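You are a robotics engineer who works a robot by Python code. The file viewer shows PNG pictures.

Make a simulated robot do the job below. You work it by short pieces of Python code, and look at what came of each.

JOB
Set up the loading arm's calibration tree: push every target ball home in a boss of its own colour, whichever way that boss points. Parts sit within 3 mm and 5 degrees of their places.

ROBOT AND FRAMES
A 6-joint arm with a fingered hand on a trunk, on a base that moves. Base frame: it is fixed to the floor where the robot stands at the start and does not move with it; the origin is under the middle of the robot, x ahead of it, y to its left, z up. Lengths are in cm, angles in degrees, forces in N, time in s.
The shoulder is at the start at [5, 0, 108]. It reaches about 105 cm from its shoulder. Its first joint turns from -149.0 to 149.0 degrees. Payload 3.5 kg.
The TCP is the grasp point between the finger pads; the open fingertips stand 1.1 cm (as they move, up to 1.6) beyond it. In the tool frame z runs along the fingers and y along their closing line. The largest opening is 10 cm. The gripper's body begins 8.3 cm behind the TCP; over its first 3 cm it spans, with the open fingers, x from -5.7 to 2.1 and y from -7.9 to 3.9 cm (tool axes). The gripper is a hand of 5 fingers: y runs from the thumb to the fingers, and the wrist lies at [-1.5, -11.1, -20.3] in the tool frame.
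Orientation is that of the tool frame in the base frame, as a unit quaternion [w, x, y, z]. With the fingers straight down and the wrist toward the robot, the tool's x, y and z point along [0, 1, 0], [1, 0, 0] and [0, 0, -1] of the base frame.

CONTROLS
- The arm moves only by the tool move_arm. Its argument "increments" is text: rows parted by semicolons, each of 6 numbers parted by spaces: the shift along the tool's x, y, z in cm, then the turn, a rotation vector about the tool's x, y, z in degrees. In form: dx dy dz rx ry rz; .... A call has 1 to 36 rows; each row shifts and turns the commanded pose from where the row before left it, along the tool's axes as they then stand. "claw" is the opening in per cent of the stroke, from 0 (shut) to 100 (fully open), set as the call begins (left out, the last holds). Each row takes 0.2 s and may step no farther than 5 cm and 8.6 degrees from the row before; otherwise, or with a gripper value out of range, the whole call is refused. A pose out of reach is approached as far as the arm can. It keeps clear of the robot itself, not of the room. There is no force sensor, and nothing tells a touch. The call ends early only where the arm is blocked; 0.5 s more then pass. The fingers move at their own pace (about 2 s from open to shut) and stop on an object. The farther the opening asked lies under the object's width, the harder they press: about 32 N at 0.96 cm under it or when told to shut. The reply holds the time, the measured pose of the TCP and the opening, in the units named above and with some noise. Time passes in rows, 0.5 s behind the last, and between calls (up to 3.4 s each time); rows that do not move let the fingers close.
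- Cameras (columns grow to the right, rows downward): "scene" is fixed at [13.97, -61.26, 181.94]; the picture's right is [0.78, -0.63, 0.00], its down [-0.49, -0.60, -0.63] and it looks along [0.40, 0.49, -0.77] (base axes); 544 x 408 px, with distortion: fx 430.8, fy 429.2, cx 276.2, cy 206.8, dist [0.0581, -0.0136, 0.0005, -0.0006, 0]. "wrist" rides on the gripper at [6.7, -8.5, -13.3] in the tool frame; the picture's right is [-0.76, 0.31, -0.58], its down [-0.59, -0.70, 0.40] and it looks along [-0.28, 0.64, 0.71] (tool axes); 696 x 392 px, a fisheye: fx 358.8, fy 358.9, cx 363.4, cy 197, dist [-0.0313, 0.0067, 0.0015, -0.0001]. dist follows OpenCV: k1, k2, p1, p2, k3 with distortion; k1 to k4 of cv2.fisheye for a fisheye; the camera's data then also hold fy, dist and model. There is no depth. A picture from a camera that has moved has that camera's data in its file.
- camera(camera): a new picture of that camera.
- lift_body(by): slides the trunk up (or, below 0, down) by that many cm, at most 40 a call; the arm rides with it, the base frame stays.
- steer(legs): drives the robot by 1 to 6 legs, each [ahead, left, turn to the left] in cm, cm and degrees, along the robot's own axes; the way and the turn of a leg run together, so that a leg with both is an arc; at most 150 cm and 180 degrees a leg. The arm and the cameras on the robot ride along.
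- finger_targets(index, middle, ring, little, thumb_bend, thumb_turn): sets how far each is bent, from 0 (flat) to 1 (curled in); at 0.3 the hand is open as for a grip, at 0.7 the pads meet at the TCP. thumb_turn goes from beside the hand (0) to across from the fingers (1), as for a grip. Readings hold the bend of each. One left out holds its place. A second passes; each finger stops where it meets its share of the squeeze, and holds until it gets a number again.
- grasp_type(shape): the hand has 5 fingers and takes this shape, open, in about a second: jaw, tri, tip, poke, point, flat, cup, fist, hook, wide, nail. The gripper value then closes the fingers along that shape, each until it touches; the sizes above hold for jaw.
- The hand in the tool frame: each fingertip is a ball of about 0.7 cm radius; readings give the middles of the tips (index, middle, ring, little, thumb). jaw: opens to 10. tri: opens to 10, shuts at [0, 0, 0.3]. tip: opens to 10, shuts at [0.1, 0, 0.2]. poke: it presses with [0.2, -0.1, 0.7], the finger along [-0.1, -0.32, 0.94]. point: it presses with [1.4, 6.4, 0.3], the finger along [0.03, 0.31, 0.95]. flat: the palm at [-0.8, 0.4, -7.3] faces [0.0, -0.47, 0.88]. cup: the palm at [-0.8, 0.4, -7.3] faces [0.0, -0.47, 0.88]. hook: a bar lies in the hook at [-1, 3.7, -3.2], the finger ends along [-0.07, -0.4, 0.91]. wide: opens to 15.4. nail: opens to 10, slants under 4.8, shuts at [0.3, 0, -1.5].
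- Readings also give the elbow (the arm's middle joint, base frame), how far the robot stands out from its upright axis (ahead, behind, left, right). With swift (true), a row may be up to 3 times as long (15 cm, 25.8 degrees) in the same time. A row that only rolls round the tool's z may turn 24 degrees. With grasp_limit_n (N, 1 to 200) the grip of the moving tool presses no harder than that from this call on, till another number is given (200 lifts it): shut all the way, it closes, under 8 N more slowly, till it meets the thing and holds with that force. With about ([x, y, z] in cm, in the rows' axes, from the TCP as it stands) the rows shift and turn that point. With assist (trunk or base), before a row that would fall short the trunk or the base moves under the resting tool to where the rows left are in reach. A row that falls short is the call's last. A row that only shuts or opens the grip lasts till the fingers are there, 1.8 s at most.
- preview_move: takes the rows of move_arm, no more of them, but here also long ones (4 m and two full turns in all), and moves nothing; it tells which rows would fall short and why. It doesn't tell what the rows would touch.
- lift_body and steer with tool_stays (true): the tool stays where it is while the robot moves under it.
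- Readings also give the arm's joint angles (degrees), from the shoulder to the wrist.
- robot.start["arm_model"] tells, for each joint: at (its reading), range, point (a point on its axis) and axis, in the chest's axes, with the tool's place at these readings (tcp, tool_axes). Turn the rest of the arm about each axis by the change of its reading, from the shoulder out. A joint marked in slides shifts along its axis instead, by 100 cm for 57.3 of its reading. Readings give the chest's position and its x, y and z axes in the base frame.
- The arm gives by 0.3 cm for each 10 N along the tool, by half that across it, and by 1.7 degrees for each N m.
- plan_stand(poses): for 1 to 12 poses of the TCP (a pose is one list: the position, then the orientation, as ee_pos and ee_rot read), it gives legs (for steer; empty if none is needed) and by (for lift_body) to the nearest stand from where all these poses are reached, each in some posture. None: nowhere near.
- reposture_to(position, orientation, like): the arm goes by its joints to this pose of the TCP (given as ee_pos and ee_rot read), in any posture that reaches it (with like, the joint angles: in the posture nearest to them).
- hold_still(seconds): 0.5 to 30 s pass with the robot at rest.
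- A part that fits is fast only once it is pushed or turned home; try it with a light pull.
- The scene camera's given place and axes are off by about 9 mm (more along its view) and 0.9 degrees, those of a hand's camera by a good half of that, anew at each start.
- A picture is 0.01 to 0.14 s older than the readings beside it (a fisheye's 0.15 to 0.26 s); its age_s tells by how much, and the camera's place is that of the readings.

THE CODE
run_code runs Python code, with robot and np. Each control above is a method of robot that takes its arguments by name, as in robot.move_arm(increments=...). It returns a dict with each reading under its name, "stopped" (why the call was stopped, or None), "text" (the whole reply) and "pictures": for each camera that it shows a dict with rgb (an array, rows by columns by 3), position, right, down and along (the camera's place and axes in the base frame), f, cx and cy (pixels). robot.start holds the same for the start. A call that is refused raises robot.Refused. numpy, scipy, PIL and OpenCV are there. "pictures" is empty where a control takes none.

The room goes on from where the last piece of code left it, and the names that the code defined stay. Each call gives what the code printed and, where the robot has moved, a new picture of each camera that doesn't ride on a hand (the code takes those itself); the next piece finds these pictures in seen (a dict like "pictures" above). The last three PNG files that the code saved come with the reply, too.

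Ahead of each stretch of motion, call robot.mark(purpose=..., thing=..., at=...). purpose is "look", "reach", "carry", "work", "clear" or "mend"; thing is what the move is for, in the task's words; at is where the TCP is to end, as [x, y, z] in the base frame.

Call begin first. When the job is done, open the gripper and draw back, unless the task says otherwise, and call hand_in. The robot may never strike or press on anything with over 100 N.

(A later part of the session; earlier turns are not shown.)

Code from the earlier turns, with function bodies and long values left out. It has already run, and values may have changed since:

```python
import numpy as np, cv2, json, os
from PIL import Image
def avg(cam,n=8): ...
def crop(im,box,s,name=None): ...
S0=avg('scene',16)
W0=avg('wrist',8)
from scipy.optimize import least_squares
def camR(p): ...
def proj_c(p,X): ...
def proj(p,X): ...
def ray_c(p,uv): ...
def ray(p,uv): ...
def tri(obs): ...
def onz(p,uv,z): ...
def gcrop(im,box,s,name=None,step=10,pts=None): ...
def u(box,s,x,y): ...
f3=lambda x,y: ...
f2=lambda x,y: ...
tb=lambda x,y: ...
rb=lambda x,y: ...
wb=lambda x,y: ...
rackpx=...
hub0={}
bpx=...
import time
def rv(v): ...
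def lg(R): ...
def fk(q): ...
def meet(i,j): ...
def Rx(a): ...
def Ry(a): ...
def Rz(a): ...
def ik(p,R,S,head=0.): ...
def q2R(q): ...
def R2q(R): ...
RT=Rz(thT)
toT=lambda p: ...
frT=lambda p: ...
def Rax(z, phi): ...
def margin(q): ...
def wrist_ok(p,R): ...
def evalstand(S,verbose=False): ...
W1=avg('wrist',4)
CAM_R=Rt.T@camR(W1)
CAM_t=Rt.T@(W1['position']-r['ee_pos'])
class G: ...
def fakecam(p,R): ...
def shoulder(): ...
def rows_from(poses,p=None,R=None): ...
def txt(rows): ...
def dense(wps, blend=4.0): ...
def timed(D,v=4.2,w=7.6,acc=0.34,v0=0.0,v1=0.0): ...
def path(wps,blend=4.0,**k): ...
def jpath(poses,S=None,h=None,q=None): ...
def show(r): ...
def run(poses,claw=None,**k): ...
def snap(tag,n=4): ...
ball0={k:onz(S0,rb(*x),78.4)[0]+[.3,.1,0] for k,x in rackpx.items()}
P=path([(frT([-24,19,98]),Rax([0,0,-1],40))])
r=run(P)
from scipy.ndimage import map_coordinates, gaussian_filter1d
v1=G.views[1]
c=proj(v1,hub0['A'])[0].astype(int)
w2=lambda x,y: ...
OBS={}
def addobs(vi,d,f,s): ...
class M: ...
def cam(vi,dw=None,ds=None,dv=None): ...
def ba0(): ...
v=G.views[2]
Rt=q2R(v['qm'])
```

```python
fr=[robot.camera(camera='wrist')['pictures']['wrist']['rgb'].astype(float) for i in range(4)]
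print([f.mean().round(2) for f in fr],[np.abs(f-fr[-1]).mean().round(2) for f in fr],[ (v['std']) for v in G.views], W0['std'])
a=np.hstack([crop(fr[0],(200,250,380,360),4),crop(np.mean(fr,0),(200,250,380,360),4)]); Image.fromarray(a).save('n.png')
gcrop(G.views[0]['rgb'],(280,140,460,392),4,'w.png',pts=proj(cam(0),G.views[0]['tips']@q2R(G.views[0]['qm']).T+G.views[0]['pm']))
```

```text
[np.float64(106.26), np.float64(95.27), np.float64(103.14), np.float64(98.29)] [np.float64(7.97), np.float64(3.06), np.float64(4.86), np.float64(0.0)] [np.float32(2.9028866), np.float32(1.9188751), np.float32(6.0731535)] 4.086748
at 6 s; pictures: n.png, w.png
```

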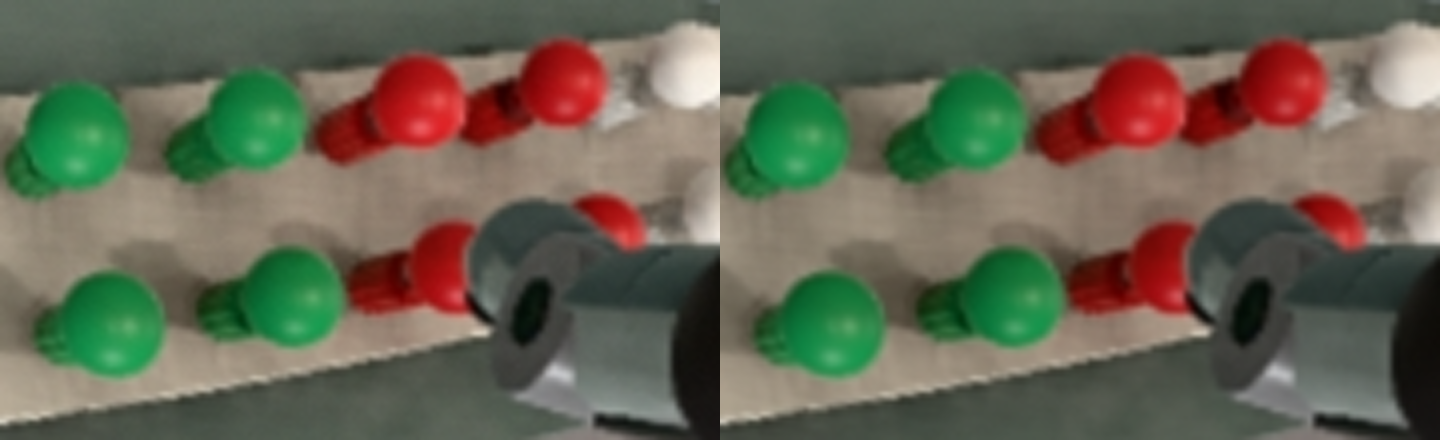

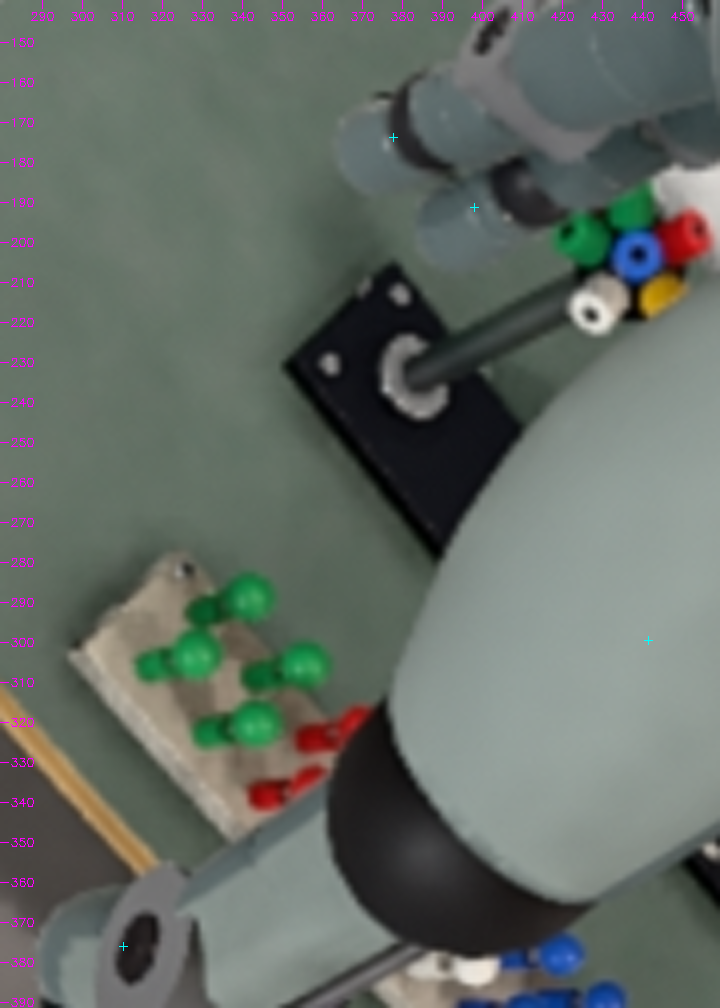

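```python
def samp(im,uv):
    uv=np.asarray(uv); sh=uv.shape[:-1]; f=uv.reshape(-1,2)
    mx=f[:,0].astype(np.float32).reshape(-1,1); my=f[:,1].astype(np.float32).reshape(-1,1)
    return np.stack([map_coordinates(im[...,c],[f[:,1],f[:,0]],order=1,mode='nearest') for c in range(3)],-1).reshape(*sh,3)
def iscol(c,k):
    r,g,b=c[...,0],c[...,1],c[...,2]
    if k=='r': return (r>1.9*g)&(r>1.9*b)&(r>35)
    if k=='g': return (g>1.7*r)&(g>1.25*b)&(g>30)
    if k=='b': return (b>1.9*r)&(b>1.25*g)&(b>35)
    if k=='y': return (r>2.2*b)&(g>1.7*b)&(r>60)&(g>.5*r)
    if k=='w': return (c.min(-1)>95)&(c.max(-1)-c.min(-1)<.2*c.max(-1))&(r>=g-2)
    return np.ones(r.shape,bool)
def perp(d):
    a=np.cross(d,[0,0,1.] if abs(d[2])<.9 else [1.,0,0]); a/=np.linalg.norm(a); return a,np.cross(d,a)
def peak(g,ts):
    i=np.clip(np.argmax(g,1),1,g.shape[1]-2); k=np.arange(len(g)); a,b,c=g[k,i-1],g[k,i],g[k,i+1]
    den=a-2*b+c; off=np.where(den<-1e-9,.5*(a-c)/np.minimum(den,-1e-9),0); ok=(b>=a)&(b>=c)&(np.argmax(g,1)==i)
    return ts[i]+np.clip(off,-1,1)*(ts[1]-ts[0]),b,ok
def inimg(c,uv,m=2):
    h,w=c['rgb'].shape[:2]; return (uv[...,0]>m)&(uv[...,0]<w-1-m)&(uv[...,1]>m)&(uv[...,1]<h-1-m)
def fit_ball(c,uv0,ang,col,rng=4,fixr=False):
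    d=ray_c(c,uv0)[0]; px=1/c['f']; th=np.arange(90)*np.pi/45; rs=np.random.RandomState(0)
    for it,rg in enumerate((rng,2.0)):
        a,b=perp(d); ts=np.arange(-rg,rg+.01,.25); e=np.cos(th)[:,None]*a+np.sin(th)[:,None]*b
        D=lambda t:np.cos(t)[...,None]*d+np.sin(t)[...,None]*e[:,None,:]
        V=D(np.broadcast_to(ang+ts*px,(90,len(ts)))); uv=proj_c(c,V.reshape(-1,3)).reshape(90,-1,2)
        pr=samp(c['rgb'],uv); g=np.linalg.norm(gaussian_filter1d(pr,2,axis=1,order=1,mode='nearest'),axis=-1)*4
        t,s,ok=peak(g,ts); E=D((ang+t*px)[:,None])[:,0]
        ins=samp(c['rgb'],proj_c(c,D((ang+(t-1.8)*px)[:,None])[:,0])); out=samp(c['rgb'],proj_c(c,D((ang+(t+2.2)*px)[:,None])[:,0]))
        ok&=iscol(ins,col)&(s>8)&inimg(c,proj_c(c,E))
        if col in 'rgby': ok&=~iscol(out,col)
        E=E[ok]
        if len(E)<15: return None
        best=None
        for j in range(150):
            i3=rs.choice(len(E),3,replace=False); n=np.cross(E[i3[1]]-E[i3[0]],E[i3[2]]-E[i3[0]]); n/=np.linalg.norm(n)+1e-15; n*=np.sign(n@d)
            an=np.arccos(np.clip(E@n,-1,1)); a0=an[i3[0]]
            if abs(a0/ang-1)>.1: continue
            sc=np.exp(-((an-a0)/px/.4)**2).sum()
            if best is None or sc>best[0]: best=(sc,n,a0)
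        if best is None: return None
        _,n,a0=best; inl=np.abs(np.arccos(np.clip(E@n,-1,1))-a0)/px<.7; a,b=perp(n)
        def f(x):
            m=n+(a*x[0]+b*x[1])*px; m=m/np.linalg.norm(m); return (np.arccos(np.clip(E[inl]@m,-1,1))-(ang if fixr else a0+x[2]*px))/px
        so=least_squares(f,np.zeros(3),loss='soft_l1',f_scale=.25); d=n+(a*so.x[0]+b*so.x[1])*px; d/=np.linalg.norm(d)
        if not fixr: ang=a0+so.x[2]*px
    J=so.jac[:,:2] if fixr else so.jac
    sd=np.sqrt(np.trace(np.linalg.inv(J.T@J+1e-9*np.eye(J.shape[1]))[:2,:2]))*np.sqrt(inl.sum())/2
    return dict(uv=proj_c(c,d)[0],ang=ang,n=int(inl.sum()),rms=np.sqrt(np.mean(so.fun**2)),cond=sd,E=proj_c(c,E[inl]))
RB=1.25
def fit_hole(c,X,n,rh=.42,rng=.3):
    # dark disc on the boss top; returns pixel of its centre
    a,b=perp(n); th=np.arange(48)*np.pi/24; e=np.cos(th)[:,None]*a+np.sin(th)[:,None]*b; X=X.copy(); im=c['rgb']
    g=np.arange(-rng,rng+.001,.04); gg=np.stack(np.meshgrid(g,g),-1).reshape(-1,2); Cs=X+gg[:,:1]*a+gg[:,1:]*b
    I=lambda P:samp(im,proj(c,P.reshape(-1,3))).max(-1).reshape(P.shape[:-1])
    e2=e[::4]; sc=np.sort(I(Cs[:,None]+e2*.62),1)[:,:9].mean(1)-I(Cs[:,None]+e2*.25).mean(1); X=Cs[np.argmax(sc)]
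    for it in range(3):
        ts=np.arange(.1,.75,.01); P=X+e[:,None]*ts[None,:,None]; pr=I(P); lo=np.median(pr[:,:8]); hi=pr[:,-14:-4].mean(1)
        him=np.median(hi)
        if him-lo<20: return None
        lev=lo+.4*(min(him,150)-lo); ab=pr>lev; i=np.argmax(ab,1); ok=ab.any(1)&(i>0)&(hi>lo+.6*(him-lo)); k=np.arange(48)
        t=ts[i-1]+.01*(lev-pr[k,i-1])/np.maximum(pr[k,i]-pr[k,i-1],1e-6)
        if ok.sum()<24: return None
        q=np.c_[np.cos(th),np.sin(th)]*t[:,None]; 
        def f(x):
            dq=q[ok]-x[:2]; an=np.arctan2(dq[:,1],dq[:,0]); return np.linalg.norm(dq,axis=1)-x[2]-x[3]*np.cos(2*an)-x[4]*np.sin(2*an)
        so=least_squares(f,[0,0,rh,0,0],loss='soft_l1',f_scale=.015); X=X+so.x[0]*a+so.x[1]*b
    return dict(uv=proj(c,X)[0],r=so.x[2],n=int(ok.sum()),rms=np.sqrt(np.mean(so.fun**2)),ell=np.hypot(*so.x[3:]),X=X)
# initial geometry
for k in rackpx:
    if k not in M.X: M.X[k]=onz(cam(-1),rb(*rackpx[k]),78.75)[0]
M.H={}
for n,cc,b in [('A',(200,162),(188,405)),('B',(392,280),(335,682)),('C',(576,795),(515,1012))]:
    B=onz(cam(-1),tb(*b),73.6)[0]; d=ray(cam(-1),tb(*cc))[0]; o=cam(-1)['position']
    t=np.dot(B[:2]-o[:2],d[:2])/np.dot(d[:2],d[:2]); M.H[n]=o+t*d; print(n,M.H[n],toT(M.H[n]))
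for vi in (-1,0,1,2):
    c=cam(vi)
    for k in rackpx:
        if (vi,k) in OBS:
            dist=np.linalg.norm(M.X[k]-c['position']); f=fit_ball(c,OBS[(vi,k)][0],np.arcsin(RB/dist),k[0],rng=2.5)
            if f: print(vi,k,f['uv']-OBS[(vi,k)][0],'R %.3f'%(np.sin(f['ang'])*dist),f['n'],'%.2f %.2f'%(f['rms'],f['cond']))
```

```text
A [82.46 11.77 92.28] [ 1.91 20.33 92.28]
B [ 75.42  -8.37 103.35] [  1.62  -1.01 103.35]
C [ 68.41 -28.18  92.22] [  1.26 -22.02  92.22]
-1 g0n [0.15 0.35] R 1.200 77 0.14 1.20
-1 g0f [-0.08  0.41] R 1.223 69 0.22 1.34
-1 g1n [0.05 0.11] R 1.219 58 0.14 1.22
-1 g1f [-0.05  0.62] R 1.224 49 0.23 1.42
-1 r0n [-0.   0.1] R 1.182 72 0.13 1.11
-1 r0f [-0.32  0.32] R 1.212 65 0.17 1.25
-1 r1n [0.05 0.26] R 1.194 53 0.11 1.20
-1 r1f [-0.13  0.25] R 1.184 58 0.17 1.23
-1 w0n [-0.03  0.02] R 1.208 90 0.12 1.11
-1 w0f [0.03 0.16] R 1.254 90 0.15 1.16
-1 w1n [-0.14  0.06] R 1.225 80 0.13 1.15
-1 w1f [0.25 0.19] R 1.195 70 0.20 1.40
-1 b0n [-0.11  0.36] R 1.230 74 0.19 1.31
-1 b0f [-0.01  0.38] R 1.188 69 0.20 1.25
-1 b1n [-0.14  0.22] R 1.221 59 0.17 1.24
-1 b1f [-0.06  0.35] R 1.206 53 0.18 1.26
-1 y0n [-0.27  0.13] R 1.191 77 0.11 1.16
-1 y0f [0.06 0.16] R 1.238 76 0.20 1.29
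-1 y1n [-0.04  0.32] R 1.191 66 0.11 1.18
-1 y1f [0.23 0.2 ] R 1.232 67 0.13 1.22
0 g0n [-0.13 -0.29] R 1.181 66 0.18 1.29
0 g0f [-0.57 -0.16] R 1.215 72 0.17 1.31
0 g1n [-0.15  0.07] R 1.174 76 0.24 1.45
0 g1f [-0.15  0.43] R 1.235 64 0.22 1.31
1 g0f [0.85 0.41] R 1.204 41 0.18 1.59
1 g1f [-0.02 -0.06] R 1.186 43 0.22 1.71
1 r0f [-0.18  0.5 ] R 1.206 63 0.20 1.38
2 g0n [-0.22  0.28] R 1.212 75 0.22 1.31
2 g0f [0.67 0.76] R 1.220 72 0.22 1.38
2 g1n [-0.01  0.37] R 1.213 60 0.20 1.38
2 g1f [-0.26  0.18] R 1.195 63 0.24 1.36
2 r0f [-0.   0.6] R 1.193 57 0.15 1.30
2 r1f [0.24 0.5 ] R 1.192 74 0.18 1.26
2 w0f [-0.1  -0.16] R 1.268 74 0.25 1.42
at 6 s; pictures: none, as the robot has not moved
```

```python
RB=1.2
b=M.X['r0f']; Rp=Rax([0,0,-1],42)
P=path([(b+[0,0,7],Rp),(b+[0,0,3.8],Rp)],blend=3)
print(jpath(P)[-3:])
robot.mark(purpose='reach',thing='red target ball',at=(b+[0,0,.4]).round(1).tolist())
r=run(P)
v=snap('pre'); vi=len(G.views)-1
gcrop(v['rgb'],(0,0,696,392),2,'w.png',step=50,pts=proj(cam(vi),np.array([M.X[k] for k in rackpx])))
```

```text
[[-23.31  86.86   0.     0.97 -36.99 -83.69  86.73]
 [-23.13  84.87   0.     1.   -37.13 -82.02  87.83]
 [-23.13  84.14   0.     1.04 -37.2  -81.44  88.27]]
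t 8.1 stop None pos [57.25 10.39 82.62] err(tool) [-0.13 -0.04 -0.06] rot [ 0.19  0.17 -0.05] gap 3.56 q [-22.8, 84.1, 0.0, 0.9, -37.0, -81.0, 88.2] chest [0.01, 0.14, 107.91]
at 8 s; pictures: scene, w.png
```

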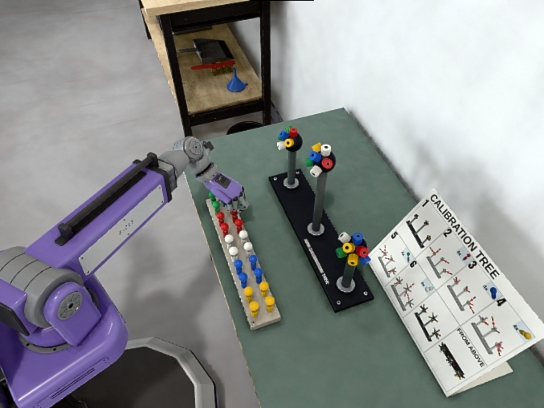

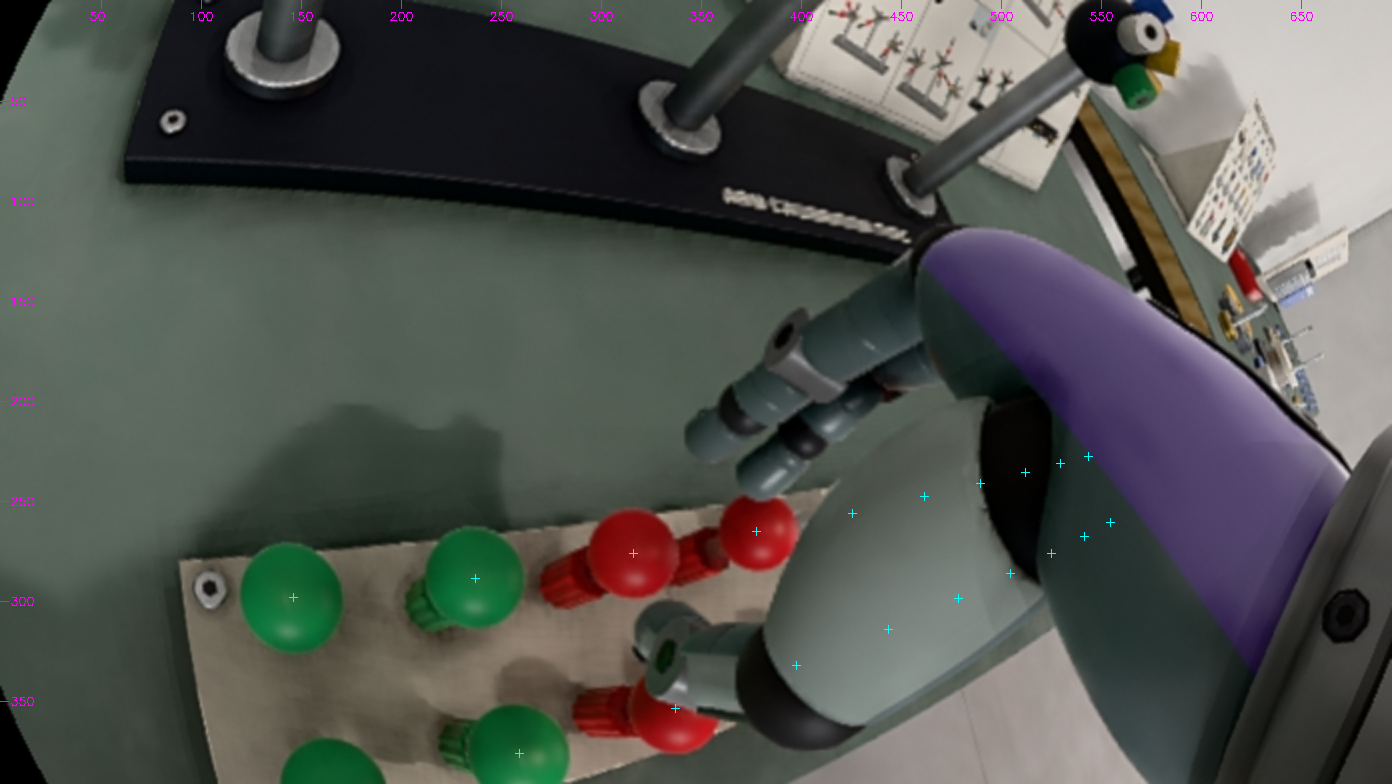

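```python
for v in G.views:
    Rt=q2R(v['qm']); print(v['tag'],Rt.T@(v['position']-v['pm']),np.degrees(lg(CAM_R.T@Rt.T@camR(v))), v['age_s'])
_ic=iscol
def iscol(c,k):
    if k=='k': return c.max(-1)<32
    return _ic(c,k)
# hand mask in the wrist picture (generous)
HM=np.zeros((392,696),np.uint8)
cv2.fillPoly(HM,[np.array([(338,215),(385,152),(452,120),(470,108),(520,115),(600,165),(696,215),(696,392),(400,392),(365,365),(318,352),(312,310),(325,296),(380,305),(395,262),(375,253),(345,235)])],1)
def handfree(c,uv):
    if c['model']!='fisheye': return True
    x,y=int(round(uv[0])),int(round(uv[1])); return 0<=x<696 and 0<=y<392 and not HM[y,x]
M.N={}; M.rb=5.1; M.RH=3.0
c=cam(-1)
for k,x in bpx.items():
    H=M.H[k[0]]; d=ray(c,tb(*x))[0]; o=c['position']-H; b_=o@d; t=-b_-np.sqrt(max(b_*b_-o@o+5.1**2,0)); n=o+t*d; M.N[k]=n/np.linalg.norm(n)
c=cam(1)
for k,x,sg in [('Ag1',w2(456,182),-1),('Ag2',w2(395,476),-1),('Ar2',w2(266,300),-1),('By',f2(989,61),-1),('Bg',f2(976,138),-1)]:
    H=M.H[k[0]]; d=ray(c,x)[0]; o=c['position']-H; b_=o@d; t=-b_+sg*np.sqrt(max(b_*b_-o@o+5.1**2,0)); n=o+t*d; M.N[k]=n/np.linalg.norm(n)
addobs(1,{'Ar2':(266,300)},w2,1.0)
addobs(-1,{'Aw':(108,190),'Cg':(460,830),'Cb2':(645,885),'Bg':(277,285),'By':(332,178)},tb,.8)
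addobs(3,{'s1':(173,121),'Cw':(1152,32),'Cg':(1141,99)},f2,.7)
addobs(0,{'Cy1':(1288,935),'Cg':(1212,946)},wb,.8)
M.X['s4']=onz(cam(-1),OBS[(-1,'s4')][0],73.1)[0]
for k in list(M.X):
    if k[0] in 'ABC': del M.X[k]
M.gone={}  # ball name -> view index from which it is gone
def PX(k): return M.H[k[0]]+M.rb*M.N[k] if (k[0] in 'ABC' and len(k)>1) else (M.H[k] if k in 'ABC' else M.X[k])
def detect_balls(vi,verbose=True):
    c=cam(vi); out=[]
    for k in rackpx:
        if k in M.gone and vi>=M.gone[k]: continue
        uv=proj(c,M.X[k])[0]; dist=np.linalg.norm(M.X[k]-c['position'])
        if not inimg(c,uv,0) or not handfree(c,uv) or (M.X[k]-c['position'])@c['along']<0: continue
        f=fit_ball(c,uv,np.arcsin(RB/dist),k[0],rng=3)
        if f and f['n']>=40 and f['cond']<1.9 and abs(np.sin(f['ang'])*dist-RB)<.08:
            OBS[(vi,k)]=(f['uv'],.25 if k[0]!='w' else .35); out.append('%s(%.1f,%.1f)'%(k,*(f['uv']-uv)))
    for k in 'ABC':
        uv=proj(c,M.H[k])[0]; dist=np.linalg.norm(M.H[k]-c['position'])
        if not inimg(c,uv,0) or not handfree(c,uv): continue
    if verbose: print(vi,' '.join(out))
for vi in range(-1,4): detect_balls(vi)
for (vi,k),(uv,s) in list(OBS.items()):
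    if k[0] in 'ABC' and vi>=1:
        c=cam(vi); n=M.N[k]; d=ray(c,uv)[0]
        if -d@n<.3: continue
        X=c['position']+d*((PX(k)-c['position'])@n)/(d@n); f=fit_hole(c,X,n,rng=.12)
        if f: print(vi,k,f['uv']-uv,'r %.2f rms %.3f ell %.3f n %d cos %.2f'%(f['r'],f['rms'],f['ell'],f['n'],-d@n)); OBS[(vi,k)]=(f['uv'],.3)
```

```text
start [  6.76  -8.49 -13.21] [0. 0. 0.] 0.175
V1 [  6.64  -8.47 -13.26] [-0.02  0.1   0.11] 0.185
V2 [  6.73  -8.54 -13.25] [-0.11  0.16  0.12] 0.167
pre [  6.67  -8.53 -13.22] [-0.01  0.14 -0.08] 0.172
Traceback (most recent call last):
  File "code17", line 19, in <module>
    for k,x,sg in [('Ag1',w2(456,182),-1),('Ag2',w2(395,476),-1),('Ar2',w2(266,300),-1),('By',f2(989,61),-1),('Bg',f2(976,138),-1)]:
                          ~~^^^^^^^^^
  File "code13", line 8, in <lambda>
    v1=G.views[1]; c=proj(v1,hub0['A'])[0].astype(int); w2=lambda x,y:u((c[0]-80,c[1]-70),7,x,y); print(c)
                                                                         ~^^^
KeyError: 0
at 8 s; pictures: none, as the robot has not moved
```

```python
w2=lambda x,y:u((226,21),7,x,y)
c=cam(1)
for k,x,sg in [('Ag1',w2(456,182),-1),('Ag2',w2(395,476),-1),('Ar2',w2(266,300),-1),('By',f2(989,61),-1),('Bg',f2(976,138),-1)]:
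    H=M.H[k[0]]; d=ray(c,x)[0]; o=c['position']-H; b_=o@d; t=-b_+sg*np.sqrt(max(b_*b_-o@o+5.1**2,0)); n=o+t*d; M.N[k]=n/np.linalg.norm(n)
addobs(1,{'Ar2':(266,300)},w2,1.0)
addobs(-1,{'Aw':(108,190),'Cg':(460,830),'Cb2':(645,885),'Bg':(277,285),'By':(332,178)},tb,.8)
addobs(3,{'s1':(173,121),'Cw':(1152,32),'Cg':(1141,99)},f2,.7)
addobs(0,{'Cy1':(1288,935),'Cg':(1212,946)},wb,.8)
M.X['s4']=onz(cam(-1),OBS[(-1,'s4')][0],73.1)[0]
for k in list(M.X):
    if k[0] in 'ABC': del M.X[k]
M.gone={}
def PX(k): return M.H[k[0]]+M.rb*M.N[k] if (k[0] in 'ABC' and len(k)>1) else (M.H[k] if k in 'ABC' else M.X[k])
def detect_balls(vi,verbose=True):
    c=cam(vi); out=[]
    for k in rackpx:
        if k in M.gone and vi>=M.gone[k]: continue
        uv=proj(c,M.X[k])[0]; dist=np.linalg.norm(M.X[k]-c['position'])
        if not inimg(c,uv,0) or not handfree(c,uv) or (M.X[k]-c['position'])@c['along']<0: continue
        f=fit_ball(c,uv,np.arcsin(RB/dist),k[0],rng=3)
        if f and f['n']>=40 and f['cond']<1.9 and abs(np.sin(f['ang'])*dist-RB)<.08:
            OBS[(vi,k)]=(f['uv'],.25 if k[0]!='w' else .35); out.append('%s(%.1f,%.1f)'%(k,*(f['uv']-uv)))
    if verbose: print(vi,' '.join(out))
for vi in range(-1,4): detect_balls(vi)
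for (vi,k),(uv,s) in list(OBS.items()):
    if k[0] in 'ABC' and vi>=1:
        c=cam(vi); n=M.N[k]; d=ray(c,uv)[0]
        if -d@n<.3: continue
        X=c['position']+d*((PX(k)-c['position'])@n)/(d@n); f=fit_hole(c,X,n,rng=.12)
        if f: print(vi,k,f['uv']-uv,'r %.2f rms %.3f ell %.3f n %d cos %.2f'%(f['r'],f['rms'],f['ell'],f['n'],-d@n)); OBS[(vi,k)]=(f['uv'],.3)
for vi in range(-1,4):
    c=cam(vi)
    for k in 'ABC':
        uv=proj(c,M.H[k])[0]; dist=np.linalg.norm(M.H[k]-c['position'])
        if inimg(c,uv,-15):
            f=fit_ball(c,uv,np.arcsin(3.0/dist),'k',rng=3)
            if f: print(vi,k,f['uv']-uv,'R %.3f'%(np.sin(f['ang'])*dist),f['n'],'%.2f %.2f'%(f['rms'],f['cond']))
```

```text
-1 g0n(0.1,0.3) g0f(-0.0,0.3) g1n(-0.1,0.2) g1f(0.2,0.6) r0n(-0.0,0.1) r0f(-0.2,0.3) r1n(0.1,0.3) r1f(-0.0,0.2) w0n(-0.0,0.0) w0f(0.2,0.1) w1n(-0.1,0.1) w1f(0.2,0.2) b0n(-0.1,0.4) b0f(-0.0,0.4) b1n(-0.1,0.2) b1f(-0.1,0.3) y0n(-0.3,0.1) y0f(0.1,0.2) y1n(-0.0,0.3) y1f(0.2,0.2)
0 g0f(-0.1,-0.0)
1 g0f(0.4,0.4) g1f(0.1,-0.4) r0f(-0.0,0.3)
2 g0n(-0.2,0.1) g0f(0.7,1.0) g1n(-0.1,0.4) g1f(-0.0,0.6) r0f(-0.2,0.9) r1f(0.3,0.6) w0f(-0.1,0.0)
3 g0f(-0.9,0.1) g1f(-0.7,-0.2) r0f(-0.3,0.4) r1f(1.1,-0.0)
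1 Ag1 [0.02 0.04] r 0.37 rms 0.006 ell 0.018 n 48 cos 0.80
1 Ar1 [-0.04  0.2 ] r 0.32 rms 0.004 ell 0.020 n 48 cos 0.52
1 Ab [ 0.03 -0.06] r 0.36 rms 0.007 ell 0.004 n 48 cos 0.92
1 Ag2 [ 0.11 -0.22] r 0.34 rms 0.012 ell 0.037 n 48 cos 0.80
1 Aw [0.01 0.18] r 0.32 rms 0.016 ell 0.037 n 48 cos 0.43
1 By [0.09 0.29] r 0.38 rms 0.005 ell 0.008 n 48 cos 0.89
1 Bg [-0.23  1.93] r 0.34 rms 0.005 ell 0.023 n 48 cos 0.75
1 Cw [0.43 0.33] r 0.31 rms 0.007 ell 0.003 n 48 cos 0.82
2 Aw [-0.26  0.53] r 0.37 rms 0.005 ell 0.019 n 48 cos 0.70
2 Bg [0.28 1.05] r 0.39 rms 0.010 ell 0.023 n 48 cos 0.89
2 Cw [1.25 0.17] r 0.32 rms 0.006 ell 0.007 n 48 cos 0.87
3 Cw [-0.59  0.19] r 0.40 rms 0.005 ell 0.016 n 48 cos 0.74
3 Cg [0.38 1.07] r 0.36 rms 0.013 ell 0.021 n 48 cos 0.49
-1 A [-0.49  0.07] R 3.002 46 0.08 1.81
-1 B [-1.13 -0.42] R 3.018 25 0.11 1.57
0 C [-0.06  1.13] R 2.995 39 0.15 2.69
1 B [2.74 0.45] R 3.047 41 0.19 1.67
1 C [1.51 0.62] R 2.918 44 0.24 1.70
2 C [1.69 1.71] R 2.999 51 0.15 1.70
3 C [ 2.7  -0.14] R 2.916 33 0.21 1.51
at 8 s; pictures: none, as the robot has not moved
```

```python
def detect_hubs(vi):
    c=cam(vi)
    for k in 'ABC':
        uv=proj(c,M.H[k])[0]; dist=np.linalg.norm(M.H[k]-c['position'])
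        if inimg(c,uv,-15) and handfree(c,np.clip(uv,1,390 if uv[0]<390 else 690)):
            f=fit_ball(c,uv,np.arcsin(3.0/dist),'k',rng=3)
            if f and f['n']>=30 and f['cond']<2.2 and abs(np.sin(f['ang'])*dist-3)<.1: OBS[(vi,k)]=(f['uv'],.6)
for vi in range(-1,4): detect_hubs(vi)
TIPOBS=[(np.array([0.82,2.58,0.44]),(355,217)),(np.array([-0.88,2.6,0.39]),(381,237)),(np.array([-0.01,-2.76,0.33]),(333,316)),(np.array([0.87,5.44,0.05]),(374.5,176.5)),(np.array([-0.9,5.76,0.4]),(394.5,195.5))]
def nominal():
    global CAM_t,CAM_R
    ts=[];Rs=[]
    for v in G.views:
        Rt=q2R(v['qm']); ts.append(Rt.T@(v['position']-v['pm'])); Rs.append(Rt.T@camR(v))
    CAM_t=np.mean(ts,0); U,_,V=np.linalg.svd(np.mean(Rs,0)); CAM_R=U@V
nominal()
def toolpose(v):
    R=camR(v)@CAM_R.T; return v['position']-R@CAM_t,R
def tcam(v=None,dw=None):
    dw=M.dw if dw is None else dw
    c={k:W1[k] for k in('f','fy','cx','cy','dist','model')}; R=CAM_R@rv(np.radians(dw[3:]))
    c.update(position=CAM_t+CAM_R@dw[:3],right=R[:,0],down=R[:,1],along=R[:,2],rgb=None if v is None else v['rgb']); return c
EXTRA=[]
def ba(verbose=True,sp=.025,sr=.05):
    xn=sorted(M.X); bn=sorted(M.N); names=xn+list('ABC')+bn; ix={k:i for i,k in enumerate(names)}
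    vis=sorted({vi for vi,_ in OBS}); byv={}
    for vi in vis:
        l=[(ix[k],o) for (w,k),o in OBS.items() if w==vi and k in ix]
        if l: byv[vi]=(np.array([i for i,_ in l]),np.array([o[0] for _,o in l]),np.array([o[1] for _,o in l])[:,None])
    B0=np.array([M.N[k] for k in bn]); Ba=np.array([perp(n)[0] for n in B0]); Bb=np.cross(B0,Ba); hi=np.array(['ABC'.index(k[0]) for k in bn])
    nx=len(xn); o1=12+3*nx; o2=o1+9; o3=o2+2*len(bn)
    rk=[ix[k] for k in rackpx]; gi=np.array([[0 if k[2]=='n' else 1,'grwby'.index(k[0])*2+int(k[1])] for k in rackpx],float); GA=np.c_[np.ones(20),gi]; GP=np.eye(20)-GA@np.linalg.pinv(GA)
    sk=[ix[k] for k in('s1','s2','s3','s4')]; vv={vi:(S0 if vi<0 else G.views[vi]) for vi in byv}; CR={vi:camR(vv[vi]) for vi in byv}
    def unpack(x):
        N=B0+x[o2:o3:2,None]*Ba+x[o2+1:o3:2,None]*Bb; N/=np.linalg.norm(N,axis=1)[:,None]; H=x[o1:o2].reshape(3,3)
        return np.vstack([x[12:o1].reshape(-1,3),H,H[hi]+x[o3]*N]),N
    def vres(vi,X,d,e=np.zeros(6)):
        v=vv[vi]; i,uv,s=byv[vi]; t=v['position']+CR[vi]@(d[:3]+e[:3]); R=CR[vi]@rv(np.radians(d[3:]+e[3:]))
        return ((proj_c(v,(X[i]-t)@R)-uv)/s).ravel()
    x0=np.r_[M.dw,M.ds,np.array([M.X[k] for k in xn]).ravel(),np.array([M.H[k] for k in 'ABC']).ravel(),np.zeros(2*len(bn)),M.rb]
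    def whiten(x):
        X,_=unpack(x); Wh={}
        for vi in byv:
            d=x[6:12] if vi<0 else x[:6]; r0=vres(vi,X,d); w=1/np.sqrt(np.sqrt(1+(r0/3)**2))
            if vi<0: Wh[vi]=np.diag(w); continue
            J=np.stack([(vres(vi,X,d,np.eye(6)[j]*s)-r0) for j,s in enumerate([sp]*3+[sr]*3)],1)
            Wh[vi]=np.linalg.inv(np.linalg.cholesky(np.diag(1/w**2)+J@J.T))
        return Wh
    def f(x):
        X,N=unpack(x); out=[Wh[vi]@vres(vi,X,x[6:12] if vi<0 else x[:6]) for vi in byv]
        out+=[x[:3]/.35,x[3:6]/.45,x[6:9]/[.5,.5,1.2],x[9:12]/.6,(X[rk,2]-X[rk,2].mean())/.03,(GP@X[rk,:2]).ravel()/.04,(X[sk,2]-X[sk,2].mean())/.05,x[o2:o3]/.5]
        H=x[o1:o2].reshape(3,3); out+=[(H[0,:2]+H[2,:2]-2*H[1,:2])/.3]
        tc=tcam(dw=x[:6]); out.append((proj(tc,np.array([t for t,_ in TIPOBS]))-np.array([q for _,q in TIPOBS])).ravel()/2.5)
        for e in EXTRA: out.append(e(x[:6],X,N,ix,bn))
        return np.concatenate(out)
    x=x0
    for it in range(3):
        Wh=whiten(x); s=least_squares(f,x,method='lm',max_nfev=3*len(x)+5); x=s.x
    X,N=unpack(x); M.dw,M.ds,M.rb=x[:6].copy(),x[6:12].copy(),x[o3]
    for k in xn: M.X[k]=X[ix[k]]
    for k in 'ABC': M.H[k]=X[ix[k]]
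    for k,n in zip(bn,N): M.N[k]=n
    sd=np.sqrt(np.diag(np.linalg.inv(s.jac.T@s.jac))); M.sd={k:np.degrees(np.hypot(*sd[o2+2*i:o2+2*i+2])) for i,k in enumerate(bn)}
    print('chi %.2f n %d'%(np.sqrt(np.mean(s.fun**2)),len(s.fun)),'dw',M.dw,sd[:6],'rb %.3f +- %.3f'%(M.rb,sd[o3]))
    bad=[]
    for vi in byv:
        r0=vres(vi,X,x[6:12] if vi<0 else x[:6]).reshape(-1,2)*byv[vi][2]
        bad+=[(vi,names[i],e.round(1).tolist()) for i,e,sg in zip(byv[vi][0],r0,byv[vi][2]) if np.abs(e).max()>max(3*sg[0],1.0)]
    if bad: print('large',bad[-12:])
    if verbose:
        print('ds',M.ds)
        for i,k in enumerate('ABC'): print(k,M.H[k],toT(M.H[k]),sd[o1+3*i:o1+3*i+3])
        for k in bn:
            n=M.N[k]@RT; print('%4s el %.1f az %.1f sd %.1f'%(k,np.degrees(np.arcsin(n[2])),np.degrees(np.arctan2(-n[1],-n[0])),M.sd[k]))
        print('r0f',M.X['r0f'],sd[12+3*ix['r0f']:15+3*ix['r0f']])
t0=time.time(); ba(); print(time.time()-t0)
def circ(X,n,r,m=40):
    a,b=perp(n); th=np.linspace(0,2*np.pi,m); return X+r*(np.cos(th)[:,None]*a+np.sin(th)[:,None]*b)
def draw(a,box,s,uv,col=(0,255,255)):
    q=((uv-np.array(box[:2])+.5)*s*16).astype(np.int32); cv2.polylines(a,[q],False,col,1,cv2.LINE_AA,4)
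def hubview(vi,h,s=7,w=70,name=None):
    c=cam(vi); q=proj(c,M.H[h])[0].astype(int); H_,W_=c['rgb'].shape[:2]; box=(max(q[0]-w,0),max(q[1]-w,0),min(q[0]+w,W_),min(q[1]+w,H_)); a=gcrop(c['rgb'],box,s,step=20)
    for k,n in M.N.items():
        if k[0]==h:
            if (c['position']-PX(k))@n>-3:
                draw(a,box,s,proj(c,circ(PX(k),n,1.15))); draw(a,box,s,proj(c,circ(PX(k),n,.4)),(255,0,255))
    if name: Image.fromarray(a).save(name)
    return a
hubview(1,'A',name='w.png'); Image.fromarray(np.hstack([hubview(-1,h,12,22) for h in 'ABC'])).save('w2.png')
```

```text
chi 0.41 n 312 dw [ 0.17 -0.06  0.01 -0.4   0.68 -0.12] [0.06 0.06 0.14 0.08 0.09 0.16] rb 4.915 +- 0.097
ds [ 0.08 -0.12 -1.29  0.2   0.7   0.65]
A [82.27 11.68 92.96] [ 1.76 20.18 92.96] [0.12 0.17 0.18]
B [ 75.21  -8.12 103.99] [  1.35  -0.84 103.99] [0.12 0.19 0.16]
C [ 68.2  -27.82  92.84] [  0.95 -21.74  92.84] [0.14 0.2  0.16]
  Ab el 41.7 az -21.5 sd 1.4
 Ag1 el 37.8 az -90.2 sd 2.3
 Ag2 el -0.0 az -56.0 sd 2.4
 Ar1 el 88.5 az -48.2 sd 2.2
 Ar2 el -9.1 az -102.8 sd 12.3
  Aw el -4.8 az -1.7 sd 2.1
  Ay el 35.5 az 41.9 sd 2.6
  Bb el 42.4 az -2.0 sd 3.4
  Bg el -14.8 az -30.7 sd 1.8
  Br el 37.2 az 72.7 sd 3.1
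 Bw1 el 88.8 az -72.5 sd 3.7
 Bw2 el -10.8 az 29.3 sd 5.1
  By el 35.0 az -75.1 sd 1.6
 Cb1 el 88.7 az -113.2 sd 3.2
 Cb2 el -2.9 az 99.2 sd 11.6
  Cg el -3.8 az -1.9 sd 2.5
  Cr el 40.4 az 88.0 sd 3.6
  Cw el 35.9 az -45.0 sd 1.2
 Cy1 el 43.0 az 17.6 sd 2.7
 Cy2 el 4.2 az 53.2 sd 4.4
r0f [57.48 10.56 79.2 ] [0.06 0.09 0.13]
3.14465069770813
at 8 s; pictures: w.png, w2.png
```

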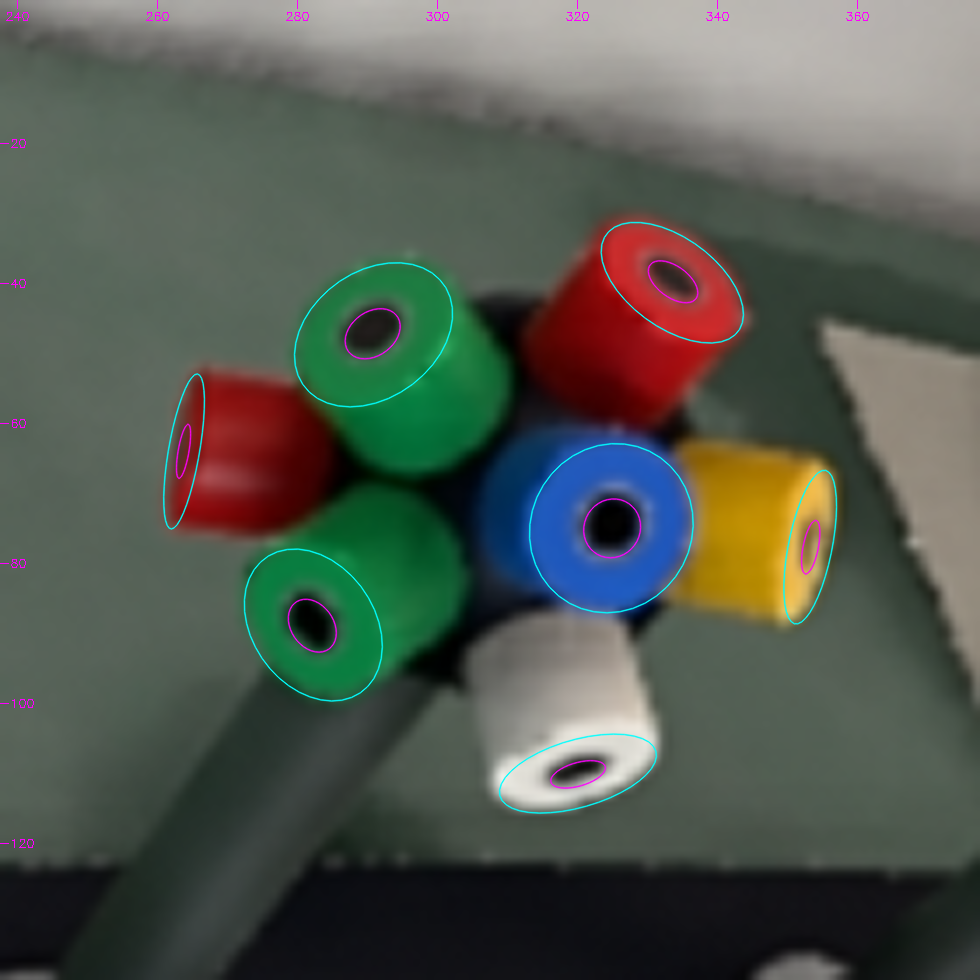

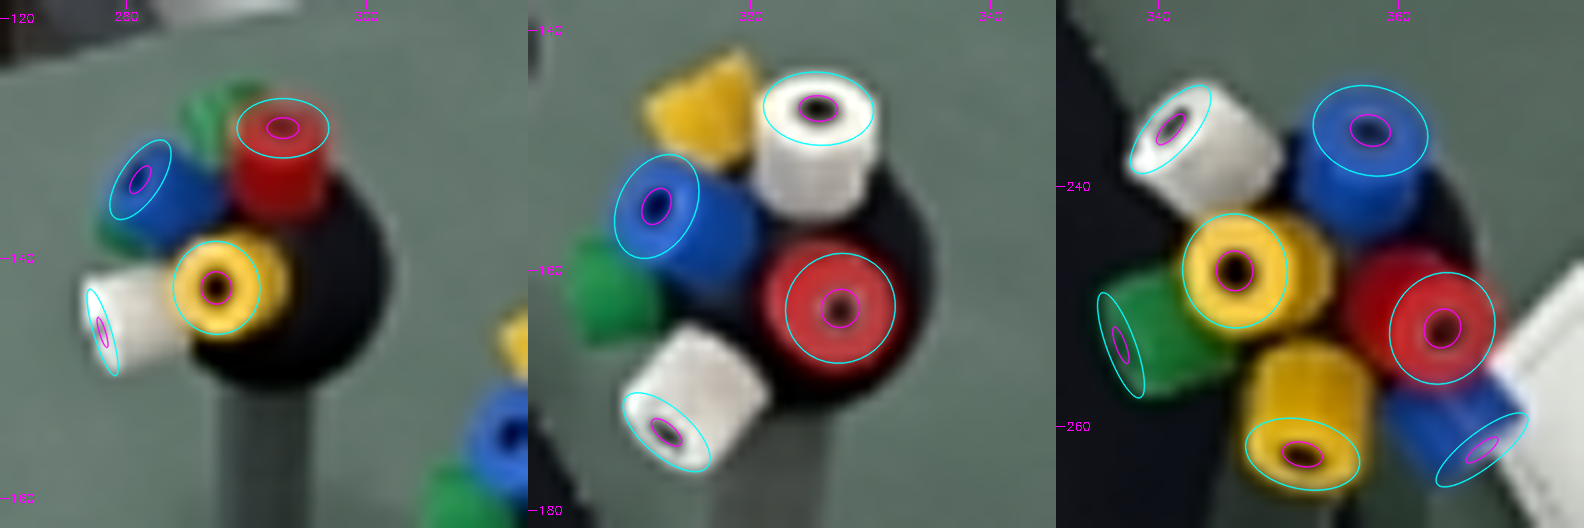

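```python
def meas():
    p=robot.camera(camera='wrist')['pictures']['wrist']; return toolpose(p)
def err():
    p,R=meas(); return p-G.p, lg(R@G.R.T)
e,w=err(); print(e,np.degrees(w))
b=M.X['r0f']; tgt=b-Rp@np.array([0,-0.08,0.33])
P=path([(tgt-e,rv(-w)@Rp)],v=1.5)
r=run(P)
v=snap('at'); vi=len(G.views)-1; p,R=toolpose(v); print('ball in tool',R.T@(b-p),np.degrees(lg(R@Rp.T)))
gcrop(v['rgb'],(240,170,440,380),5,'w.png',step=20,pts=proj(cam(vi),np.array([M.X[k] for k in rackpx])))
```

```text
[-0.18 -0.04  0.06] [0.2  0.02 0.13]
t 9.5 stop None pos [57.66 10.46 79.48] err(tool) [-0.07  0.05 -0.01] rot [ 0.08 -0.43 -0.43] gap 3.56 q [-22.9, 80.7, 0.0, 1.4, -37.7, -78.8, 90.1] chest [0.01, 0.14, 107.91]
ball in tool [-0.08 -0.19  0.4 ] [-0.28  0.27  0.17]
at 10 s; pictures: scene, w.png
```

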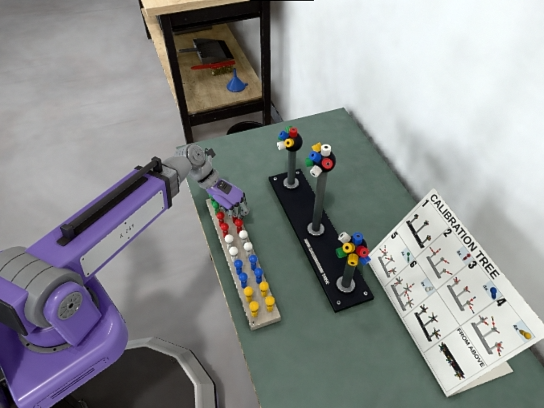

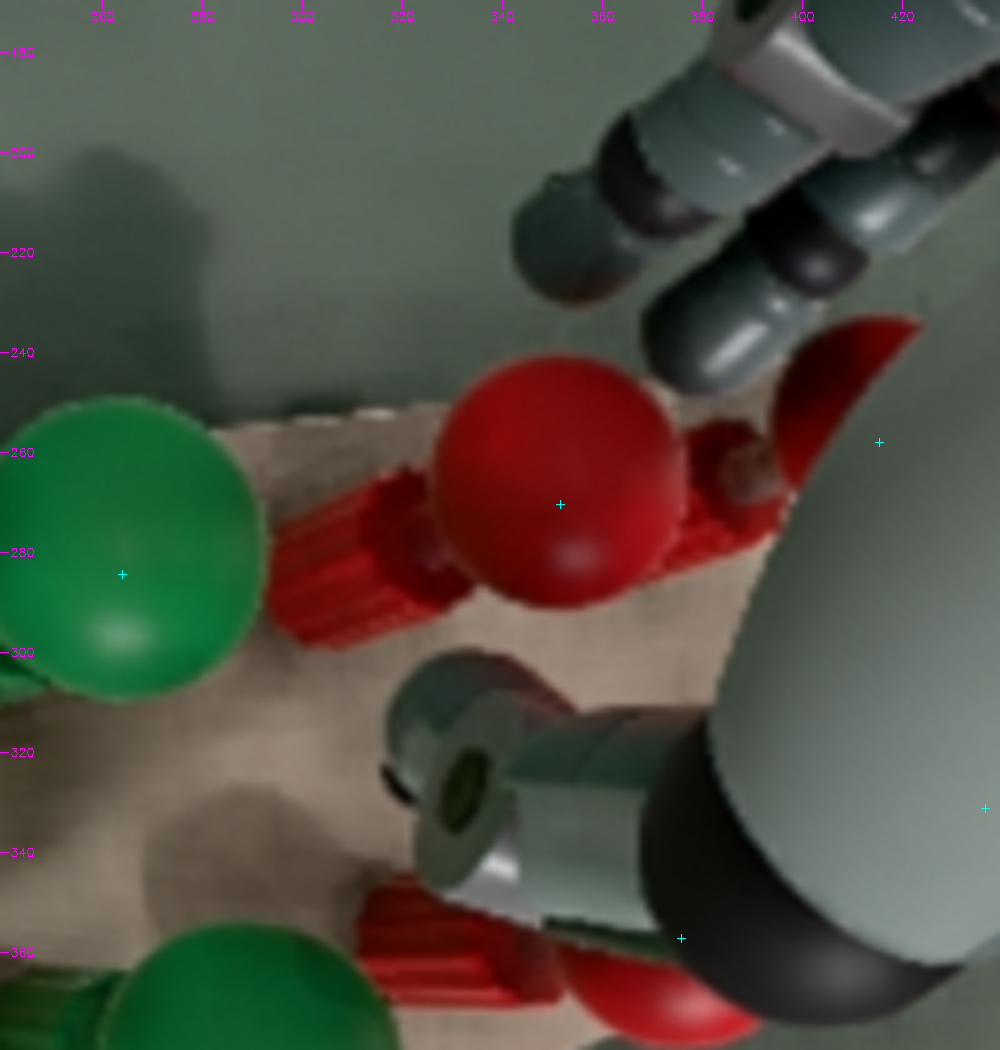

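```python
for i in range(3):
    p=robot.camera(camera='wrist')['pictures']['wrist']; c=cam(p); f=fit_ball(c,(351,266),RB/17.1,'r'); print(p['position'],p['along'].tolist(),p['age_s'],f['uv'],RB/np.sin(f['ang']),proj(c,b))
print(G.r['text'])
c=cam(4)
for k in ('g0f','g1f','r0f','g1n','g0n'):
    uv=proj(c,M.X[k])[0]; dist=np.linalg.norm(M.X[k]-c['position']); f=fit_ball(c,uv+[0,-4],np.arcsin(RB/dist),k[0],rng=3)
    if f: print(k,f['uv'],f['uv']-uv,RB/np.sin(f['ang']),dist,f['n'])
gcrop(c['rgb'],(0,0,696,392),2,'w.png',step=50,pts=proj(c,np.array(list(M.X.values())+[PX('Cw'),PX('Cg')])))
```

```text
[59.31 21.21 92.78] [0.0681, -0.7014, -0.7096] 0.176 [351.32 266.15] 16.988203605845715 [[351.53 270.35]]
[59.31 21.21 92.78] [0.0681, -0.7014, -0.7096] 0.176 [351.2  266.23] 17.034182928727816 [[351.53 270.35]]
[59.31 21.21 92.78] [0.0681, -0.7014, -0.7096] 0.176 [351.35 266.13] 16.979183142836295 [[351.53 270.35]]
clock: 9.5
ee_pos: [57.66, 10.46, 79.48]
ee_rot: [0.002, 0.966, 0.257, -0.004]
finger_gap: 3.56
shape: tri
bend: [0.54, 0.55, 0.94, 0.96, 0.54, 1.0]
fingertips: [[0.82, 2.58, 0.44], [-0.88, 2.6, 0.39], [-2.38, -1.73, -4.1], [-3.28, -1.57, -4.85], [-0.01, -2.76, 0.33]]
joint angles: [-22.9, 80.7, 0.0, 1.4, -37.7, -78.8, 90.1]
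elbow: [41.9, 15.67, 101.57]
joints allow a turn about the tool's z of: [70.0, -10.0]
trunk travel left (down, up): [-57.5, 13.5]
robot x, y, heading: [0.06, -0.13, -0.1]
stands out: [61.5, 31.0, 31.0, 31.0]
chest position: [0.01, 0.14, 107.91]
chest axes: [[1.0, 0.0, -0.0005], [0.0, 1.0, -0.0011], [0.0005, 0.0011, 1.0]]
g0f [153.11 291.17] [-1.65 -5.69] 13.388465192127486 13.880064769829604 84
g1f [263.54 278.69] [-0.54 -5.8 ] 14.411622614326394 15.026420810211237 54
r0f [351.21 266.16] [-0.32 -4.19] 16.963294810485873 17.35631013247634 55
g1n [289.66 383.36] [-1.06 -3.34] 14.576016529653897 15.128050782732625 35
g0n [180.8  409.68] [-1.98 -3.95] 13.72554881593549 13.996702962290126 21
at 10 s; pictures: w.png
```

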